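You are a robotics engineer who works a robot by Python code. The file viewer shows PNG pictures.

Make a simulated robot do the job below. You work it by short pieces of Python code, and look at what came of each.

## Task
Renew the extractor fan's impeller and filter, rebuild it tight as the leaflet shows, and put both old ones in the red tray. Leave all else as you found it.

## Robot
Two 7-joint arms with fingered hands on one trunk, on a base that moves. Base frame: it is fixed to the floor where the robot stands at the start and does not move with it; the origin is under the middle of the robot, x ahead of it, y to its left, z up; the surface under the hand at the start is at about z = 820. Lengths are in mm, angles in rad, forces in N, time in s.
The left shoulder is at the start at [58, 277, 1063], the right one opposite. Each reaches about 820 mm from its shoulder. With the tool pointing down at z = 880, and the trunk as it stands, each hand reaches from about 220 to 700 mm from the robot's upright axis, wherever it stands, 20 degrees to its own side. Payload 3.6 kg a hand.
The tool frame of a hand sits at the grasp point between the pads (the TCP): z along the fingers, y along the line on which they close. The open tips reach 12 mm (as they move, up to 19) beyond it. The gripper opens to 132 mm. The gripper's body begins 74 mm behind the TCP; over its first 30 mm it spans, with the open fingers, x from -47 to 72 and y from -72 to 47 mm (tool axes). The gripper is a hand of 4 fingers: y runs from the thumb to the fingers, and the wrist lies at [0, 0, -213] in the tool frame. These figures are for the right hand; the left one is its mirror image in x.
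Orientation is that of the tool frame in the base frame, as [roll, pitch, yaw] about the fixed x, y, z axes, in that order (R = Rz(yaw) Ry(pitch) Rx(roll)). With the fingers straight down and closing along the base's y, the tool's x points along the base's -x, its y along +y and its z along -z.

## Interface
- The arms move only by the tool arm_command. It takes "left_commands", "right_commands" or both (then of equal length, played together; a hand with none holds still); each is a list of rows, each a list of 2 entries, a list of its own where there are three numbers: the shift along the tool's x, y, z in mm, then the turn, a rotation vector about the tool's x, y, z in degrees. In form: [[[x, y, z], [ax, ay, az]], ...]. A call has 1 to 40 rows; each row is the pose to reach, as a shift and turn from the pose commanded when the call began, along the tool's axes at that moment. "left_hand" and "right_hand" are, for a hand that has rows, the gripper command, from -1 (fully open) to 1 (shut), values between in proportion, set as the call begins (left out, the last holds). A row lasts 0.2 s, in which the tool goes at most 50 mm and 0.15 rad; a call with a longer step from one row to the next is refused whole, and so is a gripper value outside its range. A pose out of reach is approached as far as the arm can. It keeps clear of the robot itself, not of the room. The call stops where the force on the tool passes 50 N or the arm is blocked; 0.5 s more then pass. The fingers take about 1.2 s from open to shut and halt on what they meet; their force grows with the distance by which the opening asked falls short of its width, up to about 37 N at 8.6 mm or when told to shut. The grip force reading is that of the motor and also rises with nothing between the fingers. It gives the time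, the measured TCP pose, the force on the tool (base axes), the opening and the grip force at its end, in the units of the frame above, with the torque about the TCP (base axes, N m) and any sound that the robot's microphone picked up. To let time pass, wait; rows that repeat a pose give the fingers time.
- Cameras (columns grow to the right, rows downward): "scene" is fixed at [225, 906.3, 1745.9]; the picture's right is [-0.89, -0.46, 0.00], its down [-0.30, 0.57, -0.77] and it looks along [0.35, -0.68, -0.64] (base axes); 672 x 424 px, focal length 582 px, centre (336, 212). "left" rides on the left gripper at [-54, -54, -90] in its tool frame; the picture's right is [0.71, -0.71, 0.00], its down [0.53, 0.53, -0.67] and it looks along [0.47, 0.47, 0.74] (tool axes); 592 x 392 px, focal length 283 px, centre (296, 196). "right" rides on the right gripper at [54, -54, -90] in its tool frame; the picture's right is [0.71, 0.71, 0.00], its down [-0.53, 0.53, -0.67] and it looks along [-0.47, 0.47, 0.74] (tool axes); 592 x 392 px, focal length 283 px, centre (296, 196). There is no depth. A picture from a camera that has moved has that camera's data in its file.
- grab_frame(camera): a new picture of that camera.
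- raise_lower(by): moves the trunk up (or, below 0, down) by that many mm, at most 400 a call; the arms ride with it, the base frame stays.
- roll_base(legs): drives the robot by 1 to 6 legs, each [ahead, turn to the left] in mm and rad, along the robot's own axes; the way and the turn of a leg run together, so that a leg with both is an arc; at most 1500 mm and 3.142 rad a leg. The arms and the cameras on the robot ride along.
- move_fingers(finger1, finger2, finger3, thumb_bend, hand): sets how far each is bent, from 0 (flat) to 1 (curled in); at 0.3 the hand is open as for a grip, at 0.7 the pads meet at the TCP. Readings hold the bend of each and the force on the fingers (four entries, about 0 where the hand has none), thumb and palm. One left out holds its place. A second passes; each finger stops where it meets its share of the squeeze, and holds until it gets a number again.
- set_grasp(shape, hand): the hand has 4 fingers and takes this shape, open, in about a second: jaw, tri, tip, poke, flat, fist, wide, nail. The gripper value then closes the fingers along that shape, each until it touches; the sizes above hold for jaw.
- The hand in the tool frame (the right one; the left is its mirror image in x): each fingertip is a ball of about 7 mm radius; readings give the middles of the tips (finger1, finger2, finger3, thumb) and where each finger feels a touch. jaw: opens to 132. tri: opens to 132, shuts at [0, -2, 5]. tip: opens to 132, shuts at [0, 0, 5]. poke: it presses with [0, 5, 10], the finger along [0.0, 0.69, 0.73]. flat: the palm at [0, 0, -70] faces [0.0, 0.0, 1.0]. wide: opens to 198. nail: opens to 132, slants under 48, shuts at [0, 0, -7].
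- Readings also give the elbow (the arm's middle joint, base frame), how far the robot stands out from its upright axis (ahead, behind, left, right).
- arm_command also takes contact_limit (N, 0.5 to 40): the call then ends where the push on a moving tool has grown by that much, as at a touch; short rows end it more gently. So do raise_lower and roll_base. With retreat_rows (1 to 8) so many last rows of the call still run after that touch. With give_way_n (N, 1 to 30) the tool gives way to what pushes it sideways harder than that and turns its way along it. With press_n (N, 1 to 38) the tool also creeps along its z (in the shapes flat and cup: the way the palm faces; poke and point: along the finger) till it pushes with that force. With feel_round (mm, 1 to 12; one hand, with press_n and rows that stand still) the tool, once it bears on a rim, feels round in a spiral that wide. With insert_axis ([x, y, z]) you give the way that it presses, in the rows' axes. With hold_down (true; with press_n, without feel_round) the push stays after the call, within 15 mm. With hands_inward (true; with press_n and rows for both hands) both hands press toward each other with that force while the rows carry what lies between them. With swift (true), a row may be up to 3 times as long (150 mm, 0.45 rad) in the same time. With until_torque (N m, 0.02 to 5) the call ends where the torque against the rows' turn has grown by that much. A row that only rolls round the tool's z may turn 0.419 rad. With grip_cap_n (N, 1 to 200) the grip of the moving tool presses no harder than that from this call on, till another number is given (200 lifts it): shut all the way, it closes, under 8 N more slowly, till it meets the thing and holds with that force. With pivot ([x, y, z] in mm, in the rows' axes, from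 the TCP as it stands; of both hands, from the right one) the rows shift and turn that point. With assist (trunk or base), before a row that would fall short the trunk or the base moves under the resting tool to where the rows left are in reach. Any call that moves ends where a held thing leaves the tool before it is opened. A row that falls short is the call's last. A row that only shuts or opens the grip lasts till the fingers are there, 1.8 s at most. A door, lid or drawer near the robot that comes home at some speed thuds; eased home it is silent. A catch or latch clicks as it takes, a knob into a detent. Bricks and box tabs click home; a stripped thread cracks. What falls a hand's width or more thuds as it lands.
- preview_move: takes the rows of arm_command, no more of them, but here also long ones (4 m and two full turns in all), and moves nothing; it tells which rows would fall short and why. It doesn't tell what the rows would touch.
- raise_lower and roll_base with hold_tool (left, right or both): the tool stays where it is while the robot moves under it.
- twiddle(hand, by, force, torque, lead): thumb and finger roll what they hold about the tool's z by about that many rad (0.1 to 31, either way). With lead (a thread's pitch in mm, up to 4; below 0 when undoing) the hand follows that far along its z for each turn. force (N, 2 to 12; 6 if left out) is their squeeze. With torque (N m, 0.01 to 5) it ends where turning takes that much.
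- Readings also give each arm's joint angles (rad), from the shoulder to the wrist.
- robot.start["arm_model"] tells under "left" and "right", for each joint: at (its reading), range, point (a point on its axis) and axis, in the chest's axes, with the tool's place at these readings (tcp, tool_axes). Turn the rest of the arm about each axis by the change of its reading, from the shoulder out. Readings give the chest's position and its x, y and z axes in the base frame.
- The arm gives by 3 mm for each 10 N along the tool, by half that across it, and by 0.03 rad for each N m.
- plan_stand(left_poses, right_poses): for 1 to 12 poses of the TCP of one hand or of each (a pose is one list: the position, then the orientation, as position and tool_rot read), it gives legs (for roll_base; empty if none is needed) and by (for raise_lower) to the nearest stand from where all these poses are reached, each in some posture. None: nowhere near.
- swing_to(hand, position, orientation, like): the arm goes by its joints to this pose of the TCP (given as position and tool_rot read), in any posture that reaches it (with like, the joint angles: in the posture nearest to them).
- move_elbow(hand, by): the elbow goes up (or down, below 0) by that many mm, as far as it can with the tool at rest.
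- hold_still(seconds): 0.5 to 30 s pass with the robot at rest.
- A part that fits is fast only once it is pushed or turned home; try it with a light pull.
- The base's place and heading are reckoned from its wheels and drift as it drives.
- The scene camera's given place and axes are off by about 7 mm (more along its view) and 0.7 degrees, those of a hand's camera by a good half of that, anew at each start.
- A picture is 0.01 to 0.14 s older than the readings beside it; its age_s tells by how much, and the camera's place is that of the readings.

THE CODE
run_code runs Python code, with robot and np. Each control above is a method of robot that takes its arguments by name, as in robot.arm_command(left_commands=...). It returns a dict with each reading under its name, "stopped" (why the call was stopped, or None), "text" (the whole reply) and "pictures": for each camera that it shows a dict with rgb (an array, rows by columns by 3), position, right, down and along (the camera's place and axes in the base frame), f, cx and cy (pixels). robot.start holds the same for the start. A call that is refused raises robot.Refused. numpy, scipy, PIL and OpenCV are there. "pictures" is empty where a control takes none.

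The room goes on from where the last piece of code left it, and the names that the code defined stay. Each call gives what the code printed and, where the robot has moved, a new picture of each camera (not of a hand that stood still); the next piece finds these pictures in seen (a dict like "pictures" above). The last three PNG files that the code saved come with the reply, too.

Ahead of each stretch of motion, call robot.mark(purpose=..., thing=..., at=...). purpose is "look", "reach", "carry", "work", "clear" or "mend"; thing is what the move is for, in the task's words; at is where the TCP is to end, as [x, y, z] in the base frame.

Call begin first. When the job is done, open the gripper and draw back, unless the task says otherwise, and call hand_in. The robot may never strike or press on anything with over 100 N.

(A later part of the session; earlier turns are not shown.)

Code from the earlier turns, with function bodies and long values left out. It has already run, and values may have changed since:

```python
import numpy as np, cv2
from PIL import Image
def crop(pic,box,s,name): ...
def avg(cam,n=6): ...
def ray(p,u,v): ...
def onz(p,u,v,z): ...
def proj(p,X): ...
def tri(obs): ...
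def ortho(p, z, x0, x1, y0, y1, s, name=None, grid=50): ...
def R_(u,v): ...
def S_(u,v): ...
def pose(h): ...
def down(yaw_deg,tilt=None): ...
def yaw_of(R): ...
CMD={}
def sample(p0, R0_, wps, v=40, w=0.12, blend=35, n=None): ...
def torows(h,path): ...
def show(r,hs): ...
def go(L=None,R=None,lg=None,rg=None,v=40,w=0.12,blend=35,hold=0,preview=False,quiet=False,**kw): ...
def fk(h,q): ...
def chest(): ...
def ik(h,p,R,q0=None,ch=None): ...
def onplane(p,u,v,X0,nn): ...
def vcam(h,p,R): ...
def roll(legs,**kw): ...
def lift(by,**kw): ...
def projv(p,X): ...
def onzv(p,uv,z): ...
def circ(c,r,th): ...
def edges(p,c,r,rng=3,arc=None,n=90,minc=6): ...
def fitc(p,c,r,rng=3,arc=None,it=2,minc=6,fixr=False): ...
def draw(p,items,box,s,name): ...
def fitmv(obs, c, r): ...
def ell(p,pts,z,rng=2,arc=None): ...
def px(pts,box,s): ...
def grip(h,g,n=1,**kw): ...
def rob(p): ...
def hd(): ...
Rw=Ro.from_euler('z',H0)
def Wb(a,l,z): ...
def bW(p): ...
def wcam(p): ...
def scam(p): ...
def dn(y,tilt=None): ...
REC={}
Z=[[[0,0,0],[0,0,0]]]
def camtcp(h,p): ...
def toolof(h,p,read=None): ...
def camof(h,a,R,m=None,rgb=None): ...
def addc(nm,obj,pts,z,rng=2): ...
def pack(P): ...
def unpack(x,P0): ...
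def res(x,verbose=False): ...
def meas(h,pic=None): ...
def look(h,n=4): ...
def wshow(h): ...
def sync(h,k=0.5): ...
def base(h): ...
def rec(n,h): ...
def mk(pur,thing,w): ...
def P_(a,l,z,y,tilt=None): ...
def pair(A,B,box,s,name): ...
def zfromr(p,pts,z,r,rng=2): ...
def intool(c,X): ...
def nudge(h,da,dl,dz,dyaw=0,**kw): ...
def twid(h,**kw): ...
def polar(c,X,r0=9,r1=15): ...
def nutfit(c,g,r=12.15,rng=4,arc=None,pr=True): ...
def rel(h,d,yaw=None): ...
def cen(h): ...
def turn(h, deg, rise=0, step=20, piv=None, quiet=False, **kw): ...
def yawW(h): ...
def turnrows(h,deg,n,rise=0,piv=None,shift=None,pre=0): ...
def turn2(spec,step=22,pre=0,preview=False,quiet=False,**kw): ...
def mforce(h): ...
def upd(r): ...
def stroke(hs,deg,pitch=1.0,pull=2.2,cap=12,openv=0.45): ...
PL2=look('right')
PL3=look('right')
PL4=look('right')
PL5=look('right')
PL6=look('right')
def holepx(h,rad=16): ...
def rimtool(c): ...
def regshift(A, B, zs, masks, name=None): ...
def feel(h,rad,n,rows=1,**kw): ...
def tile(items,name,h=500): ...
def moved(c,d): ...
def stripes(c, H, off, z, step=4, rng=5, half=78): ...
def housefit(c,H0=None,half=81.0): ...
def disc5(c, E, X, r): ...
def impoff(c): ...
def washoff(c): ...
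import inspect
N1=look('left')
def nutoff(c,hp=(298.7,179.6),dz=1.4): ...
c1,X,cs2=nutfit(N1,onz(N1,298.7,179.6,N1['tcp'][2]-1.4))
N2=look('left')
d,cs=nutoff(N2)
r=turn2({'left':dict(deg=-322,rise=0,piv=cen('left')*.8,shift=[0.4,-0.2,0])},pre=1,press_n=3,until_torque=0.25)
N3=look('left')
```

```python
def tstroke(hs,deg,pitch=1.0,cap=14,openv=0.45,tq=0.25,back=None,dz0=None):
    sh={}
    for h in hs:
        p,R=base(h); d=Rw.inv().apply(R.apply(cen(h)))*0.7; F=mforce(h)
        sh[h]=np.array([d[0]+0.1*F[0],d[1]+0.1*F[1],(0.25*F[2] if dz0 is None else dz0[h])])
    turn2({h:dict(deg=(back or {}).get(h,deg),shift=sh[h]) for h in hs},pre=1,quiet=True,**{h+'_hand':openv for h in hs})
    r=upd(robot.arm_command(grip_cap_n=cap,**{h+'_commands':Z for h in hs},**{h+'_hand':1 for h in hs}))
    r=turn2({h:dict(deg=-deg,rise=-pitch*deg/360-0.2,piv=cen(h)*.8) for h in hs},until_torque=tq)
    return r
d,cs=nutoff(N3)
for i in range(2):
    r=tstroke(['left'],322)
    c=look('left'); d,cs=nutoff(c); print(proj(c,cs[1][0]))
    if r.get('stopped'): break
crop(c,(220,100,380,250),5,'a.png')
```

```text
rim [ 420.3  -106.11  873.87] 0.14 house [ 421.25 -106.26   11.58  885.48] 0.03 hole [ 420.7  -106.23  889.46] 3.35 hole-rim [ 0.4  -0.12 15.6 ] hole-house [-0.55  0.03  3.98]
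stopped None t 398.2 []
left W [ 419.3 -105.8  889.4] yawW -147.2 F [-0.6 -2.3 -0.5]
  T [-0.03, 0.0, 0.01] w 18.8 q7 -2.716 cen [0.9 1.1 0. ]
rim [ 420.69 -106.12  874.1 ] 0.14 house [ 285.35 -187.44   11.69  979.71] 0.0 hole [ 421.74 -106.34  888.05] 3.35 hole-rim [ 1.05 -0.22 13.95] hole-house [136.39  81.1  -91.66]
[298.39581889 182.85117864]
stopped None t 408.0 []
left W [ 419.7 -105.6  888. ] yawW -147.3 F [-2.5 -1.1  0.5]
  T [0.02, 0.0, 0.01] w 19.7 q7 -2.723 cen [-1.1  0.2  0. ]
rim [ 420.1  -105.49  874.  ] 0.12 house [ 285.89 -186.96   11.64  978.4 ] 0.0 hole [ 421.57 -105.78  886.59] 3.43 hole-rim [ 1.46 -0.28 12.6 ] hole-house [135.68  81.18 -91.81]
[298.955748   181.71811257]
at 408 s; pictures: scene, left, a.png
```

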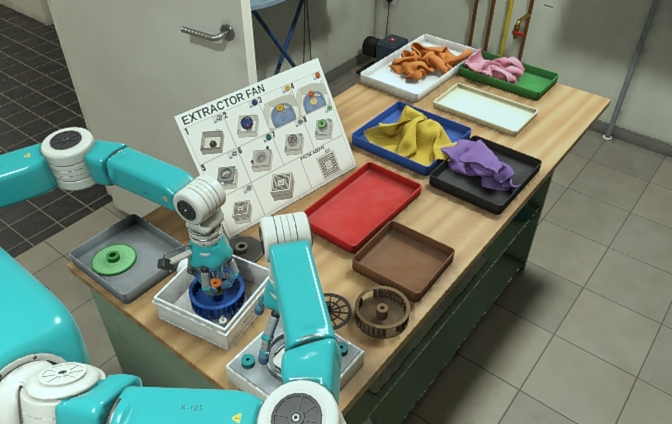

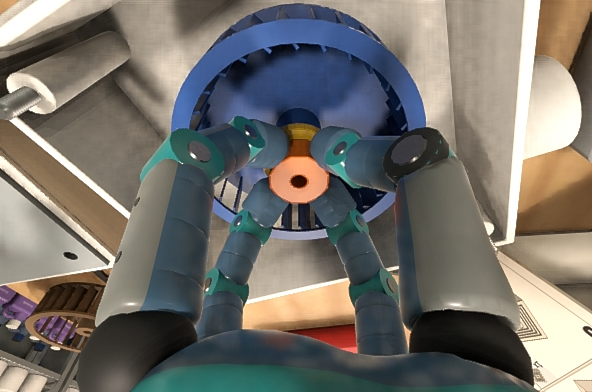

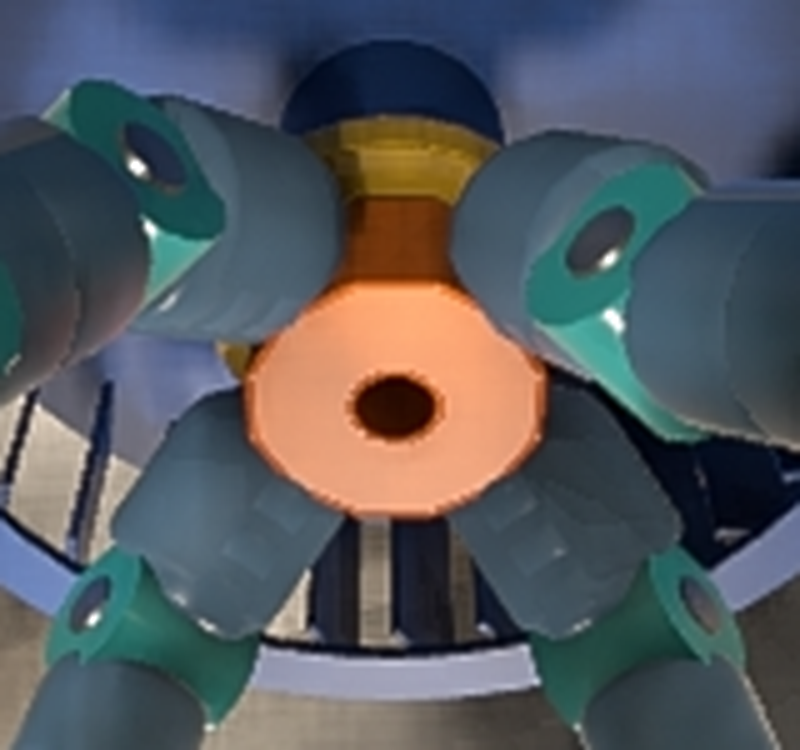

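```python
for i in range(2):
    r=tstroke(['left'],322,dz0={'left':1.0})
    c=look('left'); d,cs=nutoff(c,hp=(298.8,181)); print(proj(c,cs[1][0]))
    if r.get('stopped'): break
crop(c,(220,100,380,250),5,'a.png')
```

```text
stopped None t 417.6 []
left W [ 420.3 -105.8  889.4] yawW -147.0 F [ 0.2 -2.   2.6]
  T [0.0, 0.0, 0.05] w 19.2 q7 -2.717 cen [0.2 0.2 0. ]
rim [ 421.04 -105.37  875.07] 0.13 house [ 419.7  -106.37   11.68  887.41] 0.03 hole [ 421.53 -105.42  888.04] 3.37 hole-rim [ 0.49 -0.05 12.97] hole-house [1.83 0.95 0.63]
[299.97666199 180.32566766]
stopped stopped in row 14 (left hand): the torque grew by the amount asked; the commanded pose is now the measured one t 426.8 []
left W [ 419.9 -106.   888.3] yawW -86.9 F [-0.3 -2.8  1.7]
  T [0.05, 0.03, -0.07] w 18.2 q7 -1.67 cen [-1.3 -0.7  0. ]
rim [ 419.72 -106.26  874.49] 0.15 house [ 419.52 -104.99   11.47  887.6 ] 0.04 hole [ 419.87 -105.36  886.87] 3.25 hole-rim [ 0.15  0.9  12.38] hole-house [ 0.35 -0.37 -0.73]
[299.38035651 179.12193198]
at 427 s; pictures: scene, left, a.png
```

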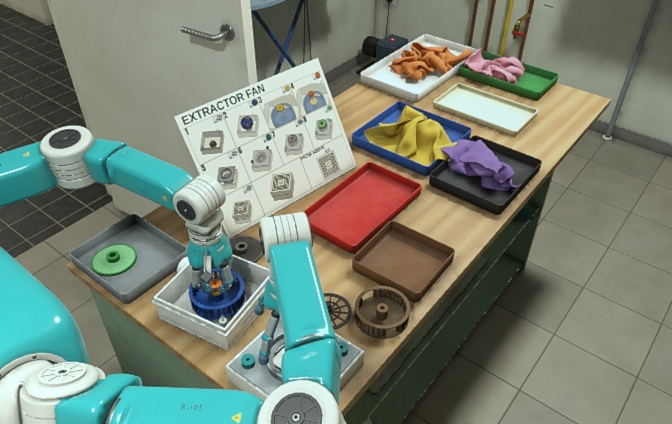

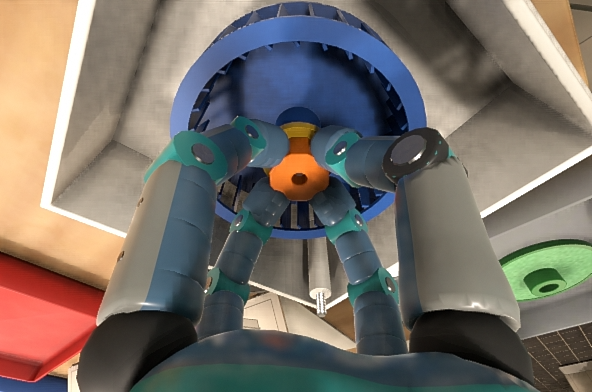

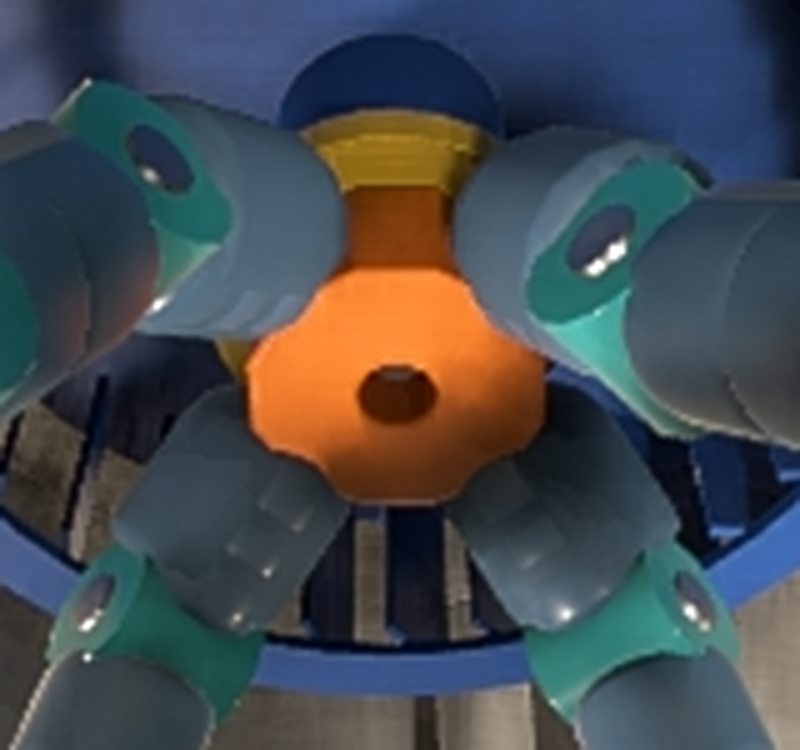

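```python
r=turn2({'left':dict(deg=-40,piv=cen('left')*.8,shift=[0,-0.3,0.3])},step=2.5,until_torque=0.45)
print(r['text'][:700])
c=look('left'); d,cs=nutoff(c,hp=(298.8,180))
crop(c,(220,100,380,250),5,'a.png')
```

```text
stopped stopped in row 8 (left hand): the torque grew by the amount asked; the commanded pose is now the measured one t 429.6 []
left W [ 419.8 -106.5  887.9] yawW -100.6 F [-2.8 -0.8  2.3]
  T [0.07, 0.0, 0.36] w 18.7 q7 -1.918 cen [-1.  -0.3  0. ]
t: 429.6
left_position: [808.1, 296.2, 888.1]
left_tool_rot: [-3.135, -0.001, -0.433]
left_contact_force: [-0.1, 2.9, 2.3]
left_torque: [0.07, 0.0, 0.36]
left_grip_width: 18.7
left_grip_force: 14.0
left_shape: jaw
left_bend: [0.65, 0.66, 0.65, 0.64]
left_finger forces: [14.3, 11.8, 13.8, 0.0, 14.6, 0.0]
left_fingertips: [[-16.0, -0.2, 4.7], [0.4, 15.4, 4.1], [14.0, -0.5, 5.0], [-0.8, -16.0, 4.5]]
left_touch: [[-12.7, 0.7, 5.0], [-0.4, 11.3, 4.6], [10.8, -0.2, 5.3], [0.5, -11.8, 5.0]]
left_joint angles: [1.775, 0.101, -1.295, 1.166, -1.485, 1.56, -1.918]
left_elbow: [1096.3, 298.0, 1106.9]
right_position: [591.6, 371.9, 948.5]
right_tool_rot: [3.139, 0.001, 1.397]
right_contact_force: [0.1, -
rim [ 419.49 -106.53  874.18] 0.13 house [395.52 -58.5   11.51 978.4 ] 0.0 hole [ 419.84 -105.77  886.48] 3.25 hole-rim [ 0.35  0.75 12.3 ] hole-house [ 24.31 -47.27 -91.92]
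at 430 s; pictures: scene, left, a.png
```

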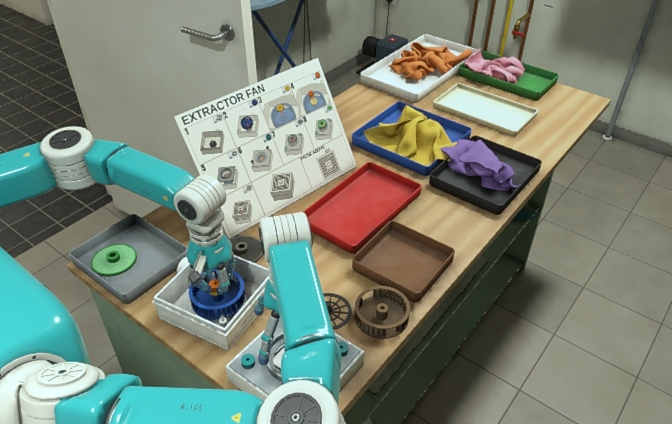

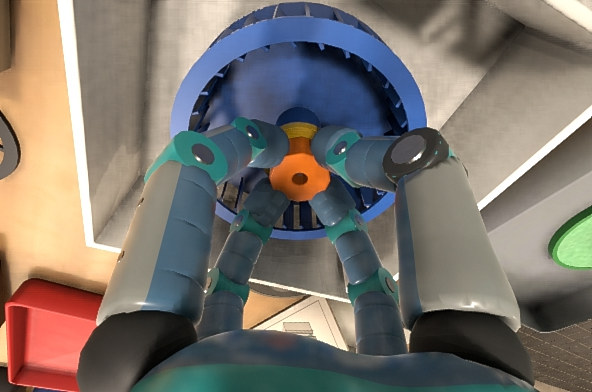

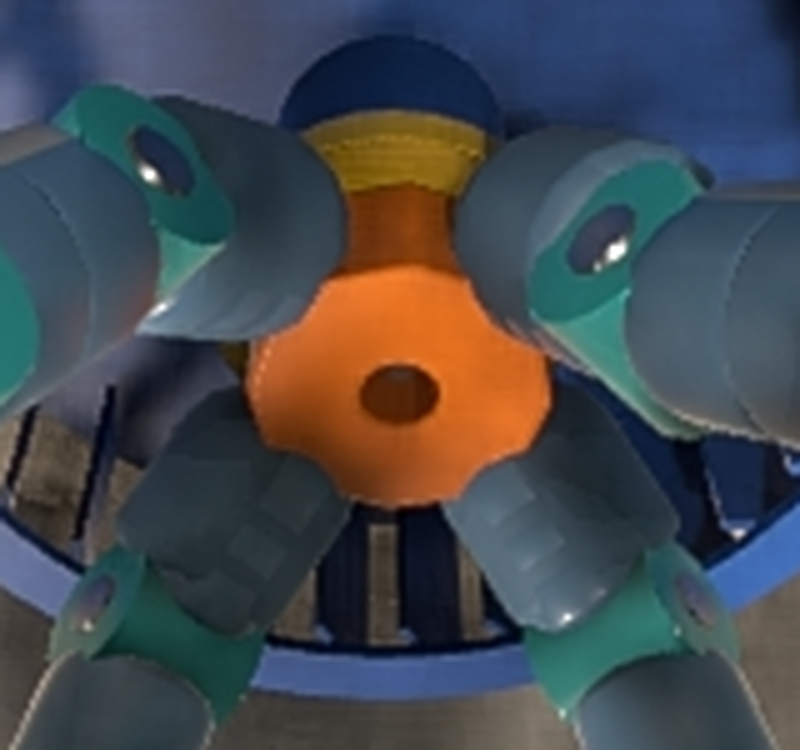

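```python
rec('onut_tight','left')
Q1=look('right'); print(Q1['tcp'],REC['plate_off'],REC['plate_on'])
for n in ['PL2','PL3','PL4','PL5','PL6']:
    c=globals()[n]; print(n,c['tcp'].round(1))
X,E,m=zfromr(Q1,projv(Q1,circ([400.8,-335.7,883],54.7,np.radians([0,90,180,250]))),883,54.7,rng=5); print(X,m)
draw(Q1,[(X,54.7)],(100,0,500,260),3,'a.png')
Image.fromarray(np.vstack([np.hstack([PL2['rgb'],PL3['rgb']]),np.hstack([PL4['rgb'],PL5['rgb']]),np.hstack([PL6['rgb'],Q1['rgb']])])).save('b.png')
```

```text
onut_tight (array([ 419.83129787, -106.53061035,  887.87875688]), np.float64(-100.64486656816092), 'left')
[ 400.57444708 -335.49419386  948.85188182] (array([ 400.80686167, -335.65309659,  884.95132473]), np.float64(4.01934657634672), 'right') (array([ 420.12612076, -104.47207837,  906.90612346]), np.float64(12.743056433970736), 'right')
PL2 [ 420.6 -103.9  905.6]
PL3 [ 420.1 -104.5  906.9]
PL4 [ 419.7 -105.3  927.3]
PL5 [ 400.8 -335.7  885. ]
PL6 [ 400.8 -336.6  884.6]
[ 402.38140601 -335.92167865  882.33222654] 0.057325923730559225
at 430 s; pictures: a.png, b.png
```

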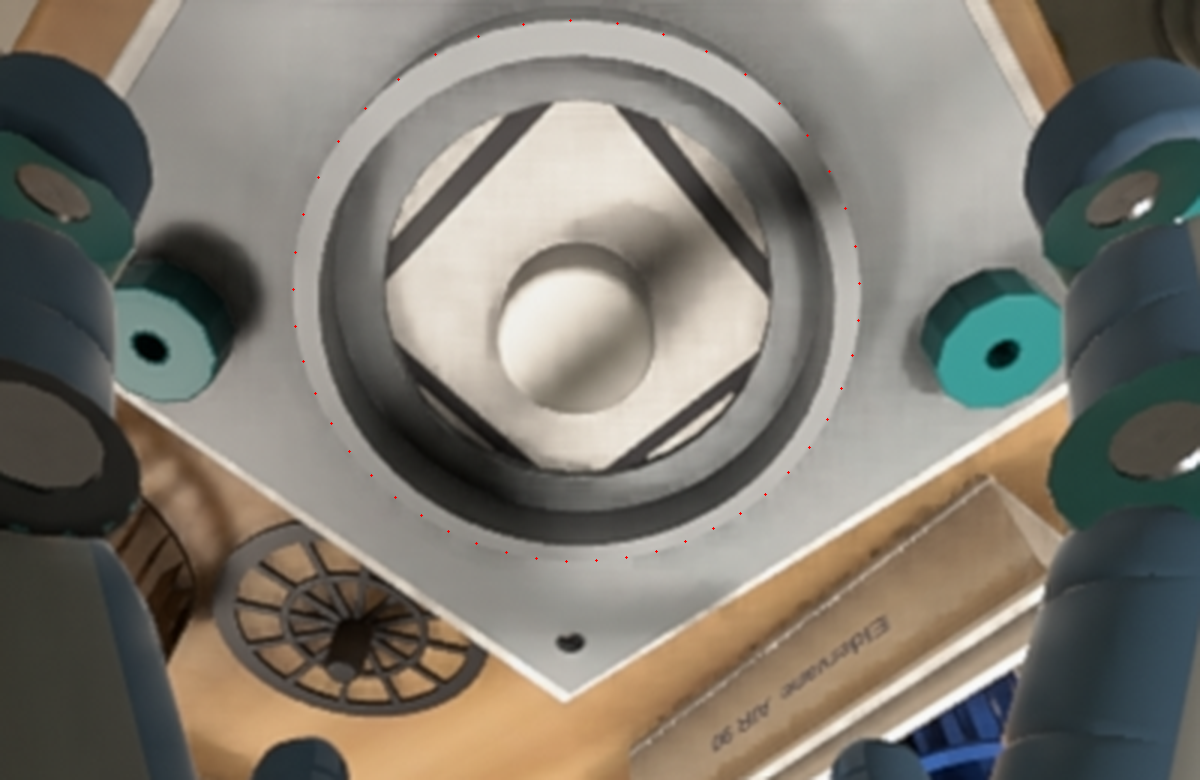

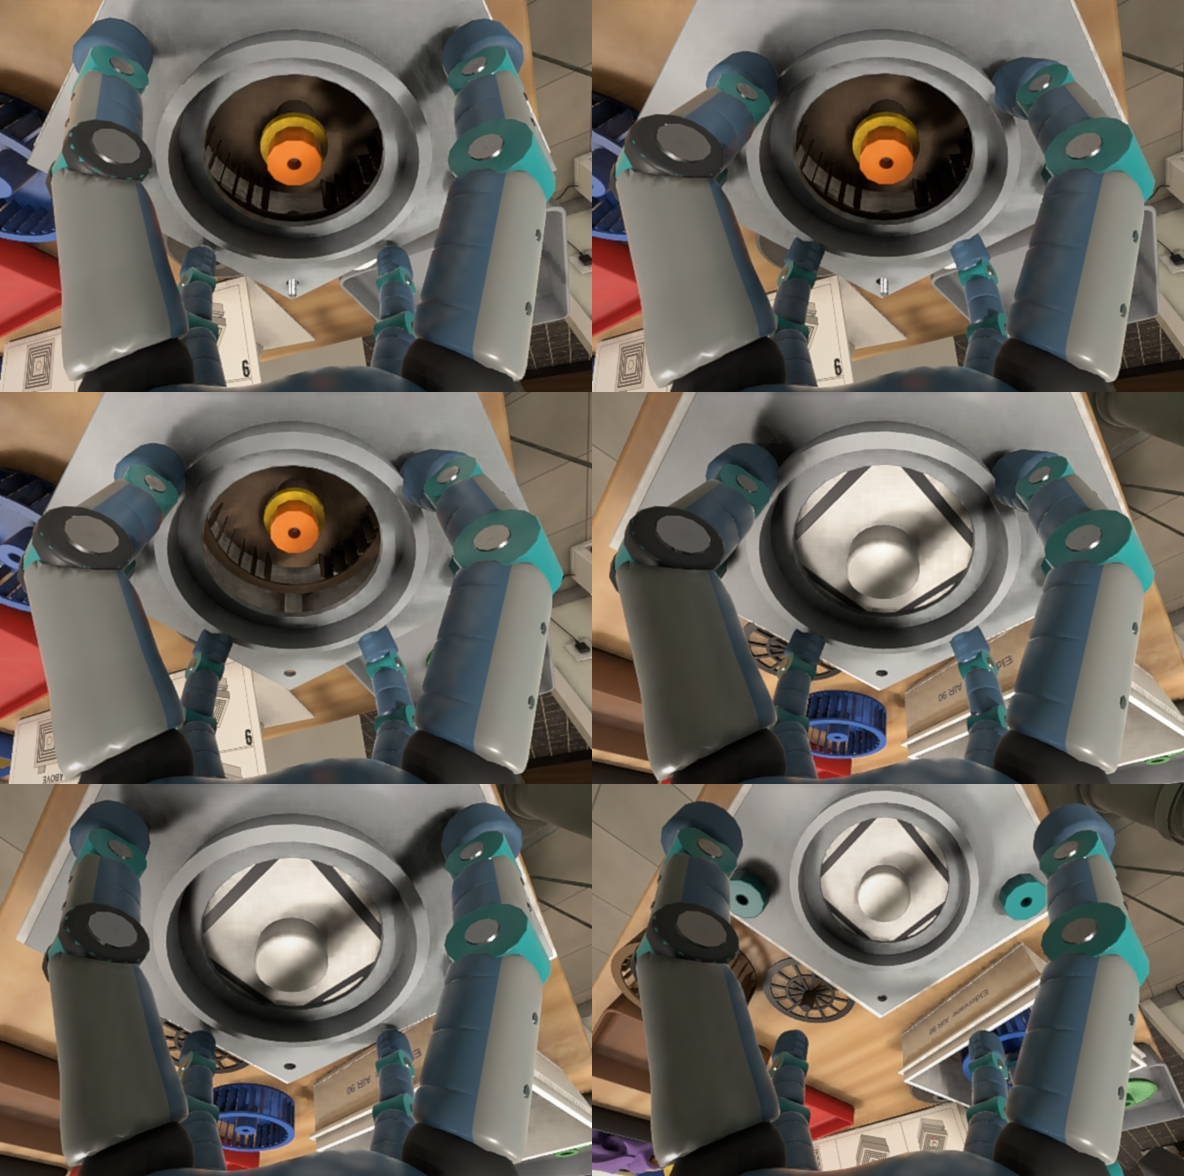

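```python
mk('clear','orange nut',(365,100,985))
grip('left',0.42)
go(L=[rel('left',[0,0,55])],v=30,quiet=True)
mk('reach','plate',(400.8,-335.9,885))
r=go(L=[P_(400,-40,985,-55),P_(365,100,985,20)],R=[P_(400.8,-335.9,885,4)],v=30,w=0.14)
Q2=look('right'); wshow('right')
Image.fromarray(np.hstack([PL6['rgb'],Q2['rgb']])).save('b.png')
```

```text
stopped: None t 430.7
left [809.1 295.3 887.8] yaw 154.5 z [ 0.006  0.002 -1.   ] F [0.4, -0.4, -0.6] T [0.01, -0.01, 0.01] w 36.1 gf 0.1 ff [0.0, 0.1, 0.0, 0.1, 0.0, 0.0] q [ 1.78  0.1  -1.3   1.17 -1.49  1.56 -1.92]
  | left joints allow a turn about the tool's z of: [1.047, -4.887]
[[-26.1, 0.5, 5.4], [-0.1, 24.4, 5.0], [24.8, -0.4, 5.9], [0.1, -24.8, 6.5]]
stopped: None t 435.8
left [1022.3  299.4  987. ] yaw -84.2 z [-0.002 -0.003 -1.   ] F [-0.4, -0.1, 0.0] T [-0.02, 0.02, 0.03] w 36.3 gf 0.1 ff [0.0, 0.0, 0.1, 0.0, 0.0, 0.0] q [ 1.84  0.85 -1.26  1.99 -1.22  1.57  0.31]
right [589.6 372.  882.9] yaw -100.0 z [ 0.002 -0.001 -1.   ] F [-0.4, 0.6, -0.6] T [0.0, -0.06, -0.02] w 130.8 gf 0.0 ff [0.1, 0.1, 0.1, 0.0, 0.0, 0.0] q [ 1.14  1.42 -0.96  2.09  1.65 -1.57 -0.71]
  | left joints allow a turn about the tool's z of: [3.316, -3.665]
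  | right joints allow a turn about the tool's z of: [3.665, -2.269]
right W [ 400.4 -336.8  883.8] yawW 4.2 F [-0.5 -0.5 -0.6]
at 436 s; pictures: scene, right, left, b.png
```

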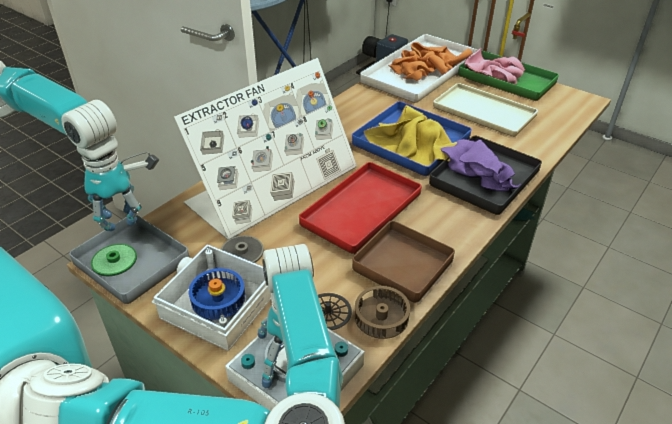

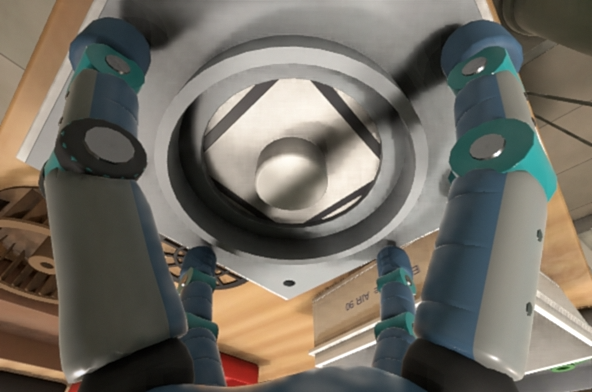

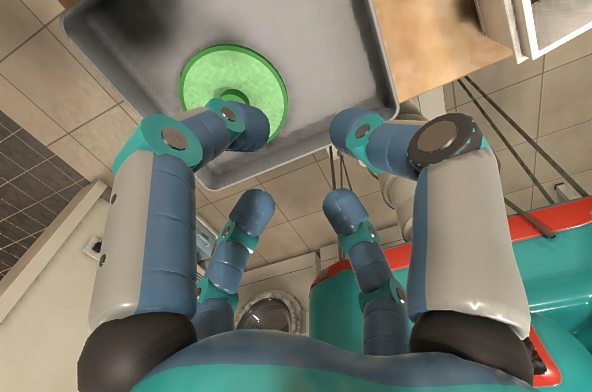

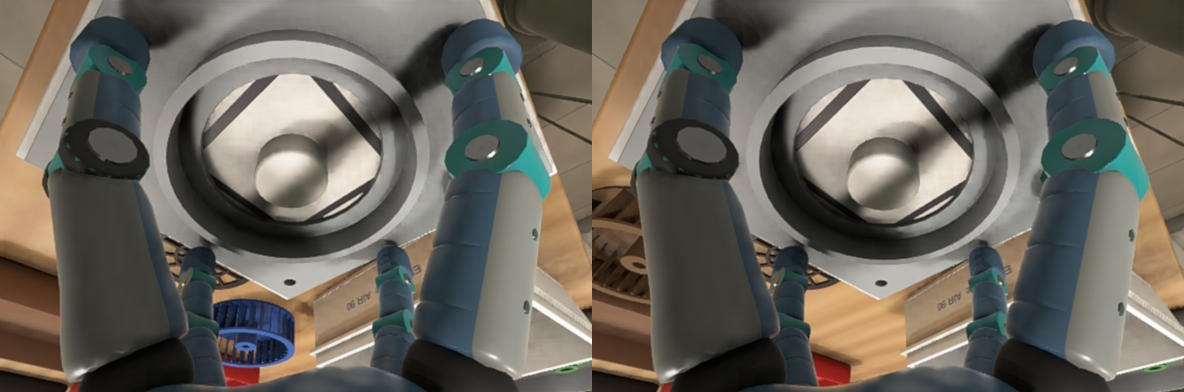

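```python
r=go(R=[rel('right',[0.6,0.8,0.6])],v=5,quiet=True)
grip('right',1,grip_cap_n=22)
Q3=look('right'); print(cen('right'))
mk('carry','plate',(420.1,-104.8,922))
r=go(R=[rel('right',[0,0,56])],v=14)
Q4=look('right')
Image.fromarray(np.vstack([np.hstack([PL5['rgb'],Q3['rgb']]),np.hstack([PL4['rgb'],Q4['rgb']])])).save('b.png')
```

```text
stopped: None t 438.0
right [591.3 371.5 883.2] yaw -100.0 z [ 0.002 -0.001 -1.   ] F [0.0, 0.0, 1.4] T [0.01, 0.01, -0.04] w 105.7 gf 19.1 ff [0.5, 0.6, 0.4, 0.0, 0.6, 0.1] q [ 1.14  1.42 -0.96  2.09  1.65 -1.57 -0.71]
  | right joints allow a turn about the tool's z of: [3.665, -2.269]
[[59.9, -0.3, 4.3], [0.4, 56.4, 5.1], [-60.3, 0.1, 4.7], [-0.5, -64.0, 4.6]]
[-0.2 -3.8  0. ]
stopped: None t 439.5
right [591.6 369.2 939.5] yaw -100.1 z [ 0.002 -0.001 -1.   ] F [-0.4, 0.0, -1.8] T [0.01, -0.01, 0.01] w 99.4 gf 22.0 ff [19.7, 18.5, 19.2, 0.1, 23.4, 0.0] q [ 1.24  1.44 -0.9   2.06  1.76 -1.68 -0.71]
  | right joints allow a turn about the tool's z of: [3.665, -2.269]
at 440 s; pictures: scene, right, b.png
```

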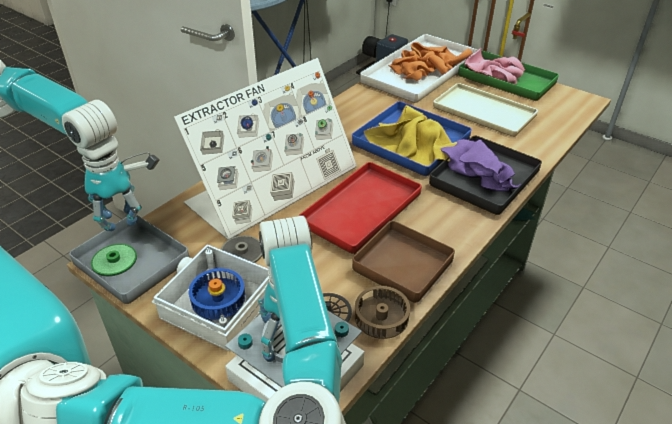

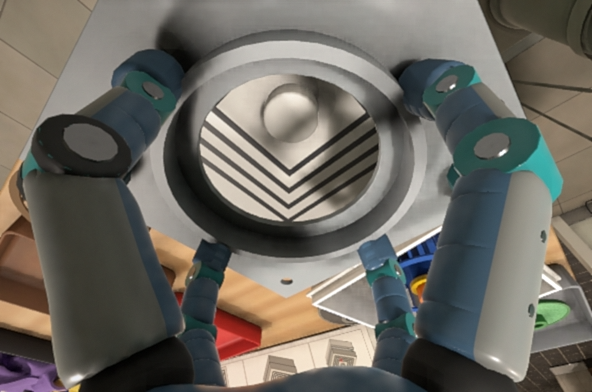

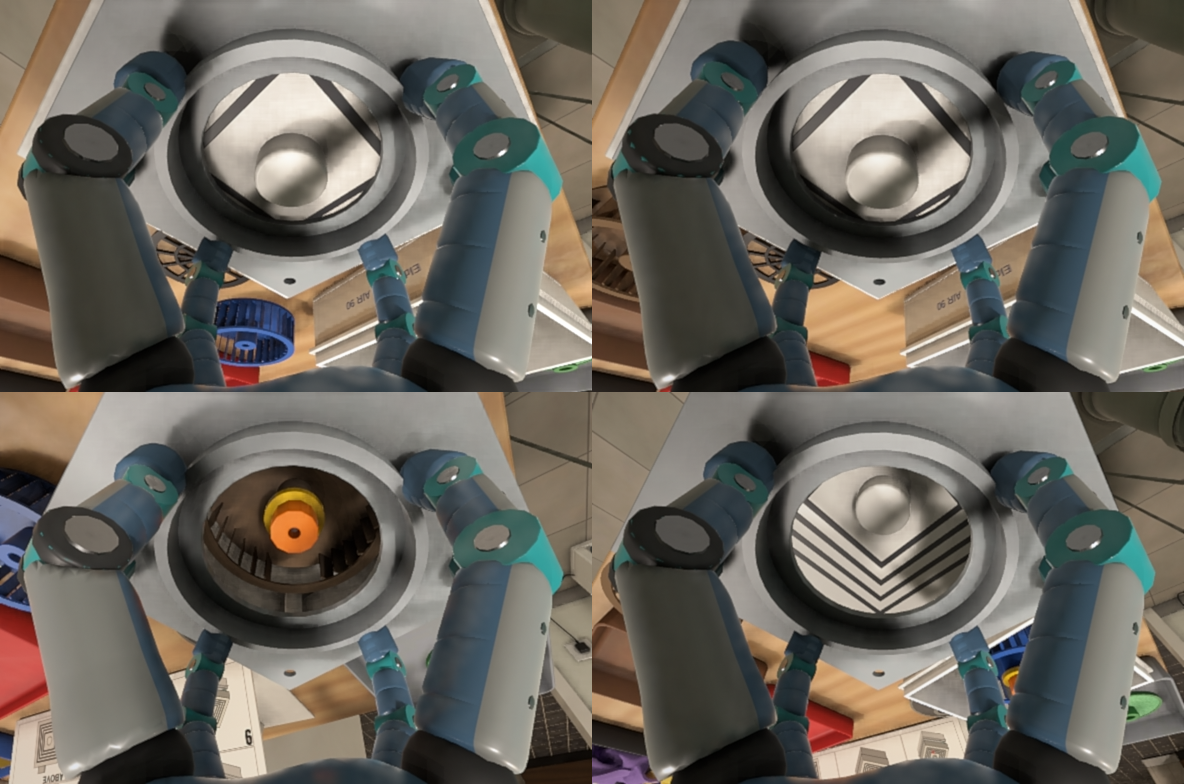

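```python
r=go(R=[P_(420.1,-104.8,941,12.7),P_(420.1,-104.8,925,12.7)],v=20,blend=12)
Q5=look('right'); wshow('right')
Image.fromarray(np.hstack([PL4['rgb'],Q5['rgb']])).resize((2368,784),Image.LANCZOS).save('b.png')
S=avg('scene'); crop(S,(130,220,330,380),5,'a.png')
```

```text
stopped: None t 442.7
right [809.  296.5 923. ] yaw -91.2 z [ 0.004  0.003 -1.   ] F [-0.2, -0.2, -1.6] T [0.01, -0.01, -0.03] w 99.1 gf 22.1 ff [19.6, 18.6, 19.2, 0.0, 23.3, 0.0] q [ 1.5   0.74 -1.06  1.86  1.63 -1.74 -0.37]
  | right joints allow a turn about the tool's z of: [3.316, -2.618]
right W [ 419.1 -105.2  924.2] yawW 13.0 F [ 0.2 -0.1 -1.6]
at 443 s; pictures: scene, right, a.png
```

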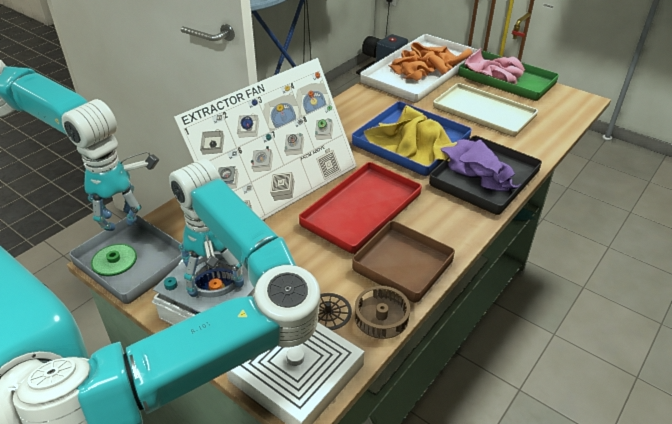

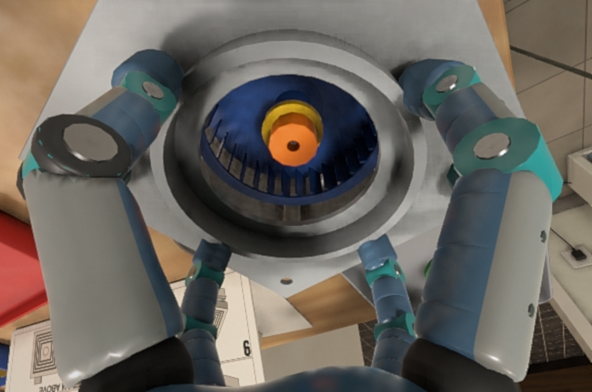

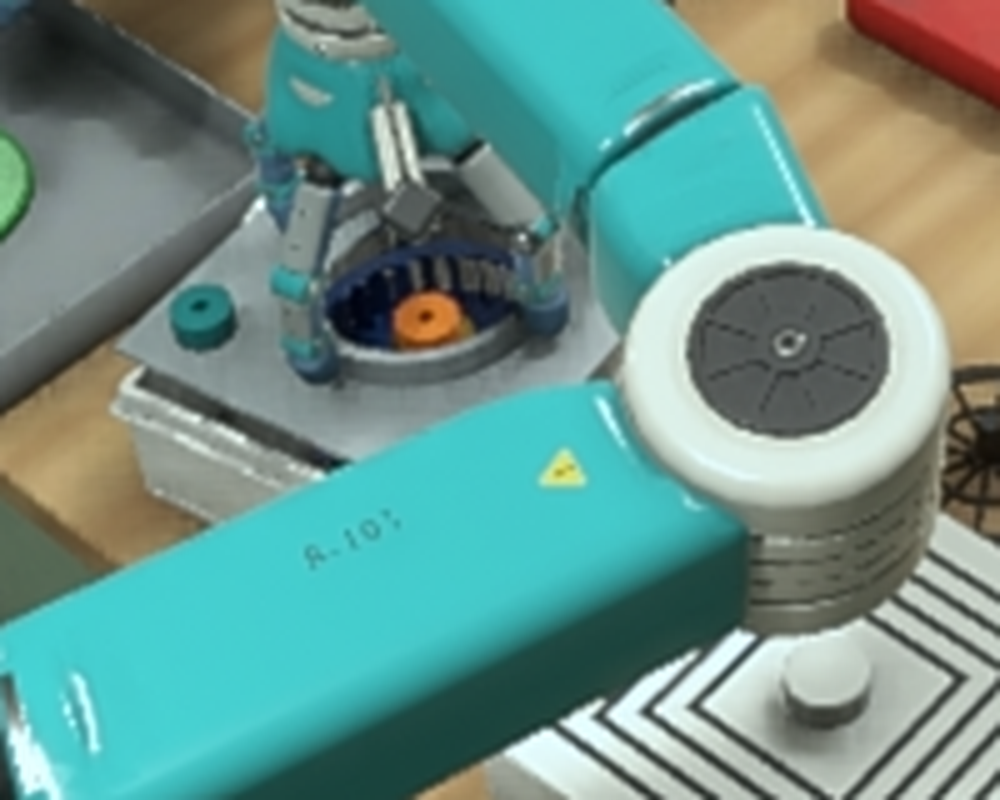

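```python
def platefit(c,hB):
    t=c['tcp']
    X,E,m=zfromr(c,projv(c,circ([t[0]+.5,t[1],t[2]-2.5],54.7,np.radians([0,90,180,250]))),t[2]-2.5,54.7,rng=4)
    ci,ri,E2,m2=fitc(c,[X[0],X[1],X[2]-13],40,rng=5,it=3)
    hb,rb,E3,m3=fitc(c,onz(c,*hB,X[2]-13),4,rng=2.5,it=3)
    ang=np.degrees(np.arctan2(hb[1]-X[1],hb[0]-X[0]))
    print('ring',X.round(2),round(m,2),'inner',ci.round(2),round(ri,2),round(m2,2),'holeB',hb.round(2),round(rb,2),'ang %.2f d %.1f'%(ang,np.linalg.norm(hb[:2]-X[:2])))
    return X,[(X,54.7),(ci,ri),(hb,rb)]
for c,hB,nm,nz in((PL3,(290.5,281.5),'a.png',(294.5,163.5)),(PL4,(290,281.5),'b.png',(294,141)),(Q5,(286.7,281.7),'c.png',(293.3,145.7))):
    X,cs=platefit(c,hB)
    cn,rn,E,m=fitc(c,onz(c,*nz,889),3.2,rng=2.5); print('  nut hole',cn.round(2),round(rn,2)); c1,Xn,cs2=nutfit(c,cn)
    draw(c,cs+[(cn,rn)]+cs2,(140,20,440,310),3.5,nm)
```

```text
ring [ 420.85 -105.33  905.32] 0.08 inner [ 420.62 -106.21  892.32] 40.02 0.16 holeB [473.85 -26.52 892.32] 3.67 ang 56.08 d 95.0
  nut hole [ 420.29 -104.65  889.  ] 3.2
nut [ 420.35 -104.59  889.  ] r 12.47 res 0.10 | by size [ 419.29 -106.23  891.79] tool [-0.26 -0.11 17.91] [ 1.15 -1.48 15.13] px [294.3 163.4]
ring [ 420.44 -106.25  925.78] 0.06 inner [ 420.21 -107.09  912.78] 40.05 0.12 holeB [473.36 -27.4  912.78] 3.97 ang 56.13 d 95.0
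  nut hole [ 420.19 -105.17  889.  ] 3.17
nut [ 420.21 -105.16  889.  ] r 12.44 res 0.10 | by size [ 419.25 -106.62  891.95] tool [-0.66  0.17 38.33] [ 0.6  -1.06 35.39] px [294.3 141.2]
ring [ 420.54 -106.08  923.05] 0.07 inner [ 420.65 -107.28  910.05] 40.2 0.11 holeB [474.45 -28.08 910.05] 3.98 ang 55.35 d 94.8
  nut hole [ 420.58 -104.24  889.  ] 3.18
nut [ 420.67 -104.17  889.  ] r 12.50 res 0.11 | by size [ 419.49 -106.01  892.52] tool [-1.86  0.59 35.23] [-0.28 -0.92 31.71] px [293.2 146.3]
at 443 s; pictures: a.png, b.png, c.png
```

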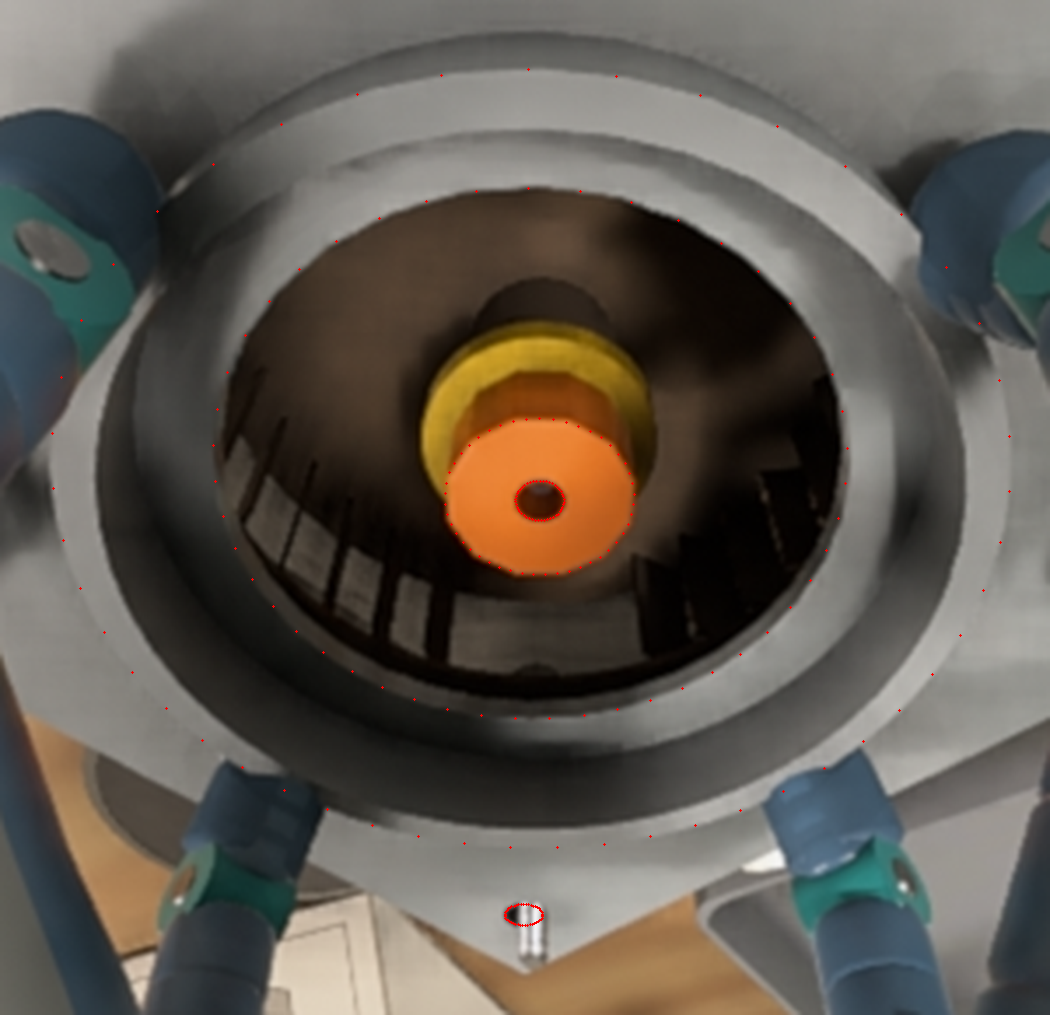

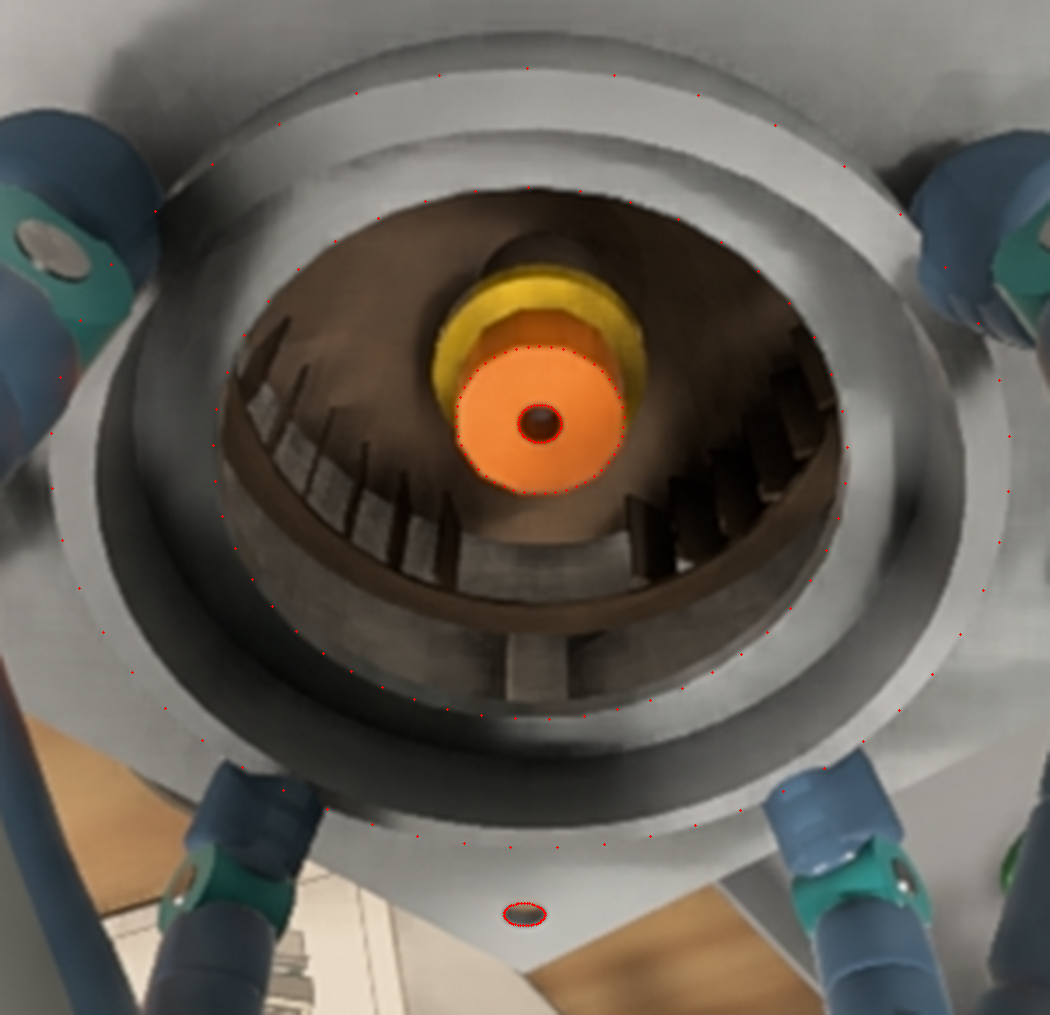

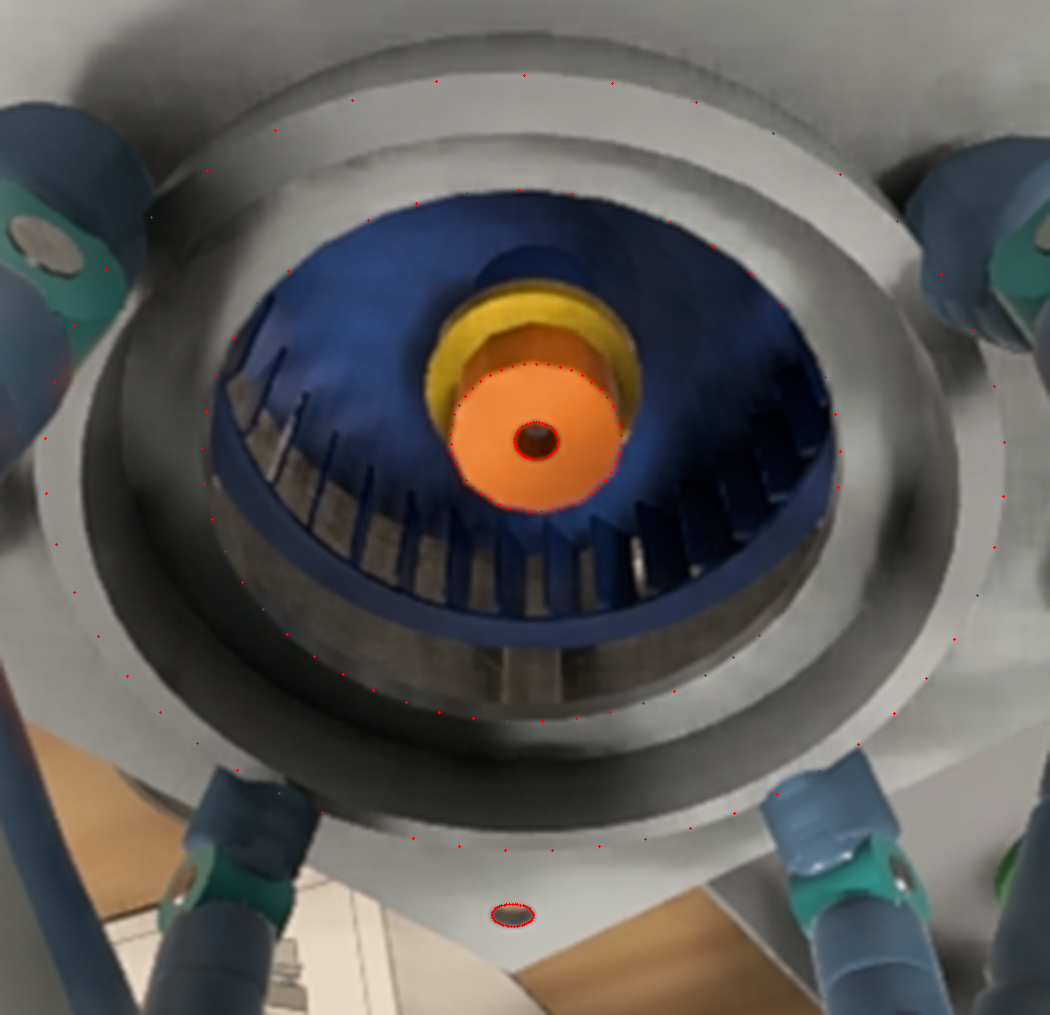

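```python
def plateoff(c,hB=(286.7,281.7)):
    X,cs=platefit(c,hB)
    cn,rn,E,m=fitc(c,[420.5,-104.5,889],12.4,rng=4,it=3)
    hb=cs[2][0]; u=np.array([np.cos(np.radians(56.5)),np.sin(np.radians(56.5))]); v=np.array([-u[1],u[0]])
    d=X[:2]-cn[:2]; e=hb[:2]-cn[:2]
    print('nut',cn.round(2),round(rn,2),'ring-nut along %.2f lat %.2f | holeB along %.2f lat %.2f'%(d@u,d@v,e@u,e@v))
    return cs+[(cn,rn)]
for c,hB in((PL3,(290.5,281.5)),(PL4,(290,281.5))): plateoff(c,hB)
r=nudge('right',-0.25,1.35,-2.5,dyaw=1.1,v=4,contact_limit=3)
Q6=look('right'); cs=plateoff(Q6); wshow('right'); draw(Q6,cs,(140,20,440,310),3.5,'a.png')
```

```text
ring [ 420.85 -105.33  905.32] 0.08 inner [ 420.62 -106.21  892.32] 40.02 0.16 holeB [473.85 -26.52 892.32] 3.67 ang 56.08 d 95.0
nut [ 420.35 -104.6   889.  ] 12.47 ring-nut along -0.34 lat -0.82 | holeB along 94.64 lat -1.52
ring [ 420.44 -106.25  925.78] 0.06 inner [ 420.21 -107.09  912.78] 40.05 0.12 holeB [473.36 -27.4  912.78] 3.97 ang 56.13 d 95.0
nut [ 420.21 -105.15  889.  ] 12.43 ring-nut along -0.78 lat -0.79 | holeB along 94.18 lat -1.40
stopped: None t 443.5
right [811.9 297.7 920.6] yaw -90.5 z [ 0.001  0.002 -1.   ] F [0.5, 0.3, -1.1] T [-0.02, -0.07, -0.01] w 99.1 gf 22.3 ff [19.6, 18.5, 19.3, 0.1, 23.3, 0.0] q [ 1.5   0.74 -1.07  1.86  1.62 -1.74 -0.38]
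  | right joints allow a turn about the tool's z of: [3.316, -2.618]
ring [ 419.47 -102.72  917.27] 0.3 inner [ 421.62 -103.91  904.27] 41.46 0.15 holeB [475.82 -21.52 904.27] 4.09 ang 55.24 d 98.8
nut [ 420.18 -103.82  889.  ] 12.5 ring-nut along 0.53 lat 1.19 | holeB along 99.34 lat -0.98
right W [ 418.7 -103.8  921.7] yawW 13.8 F [-0.4  0.4 -1.1]
at 444 s; pictures: scene, a.png
```

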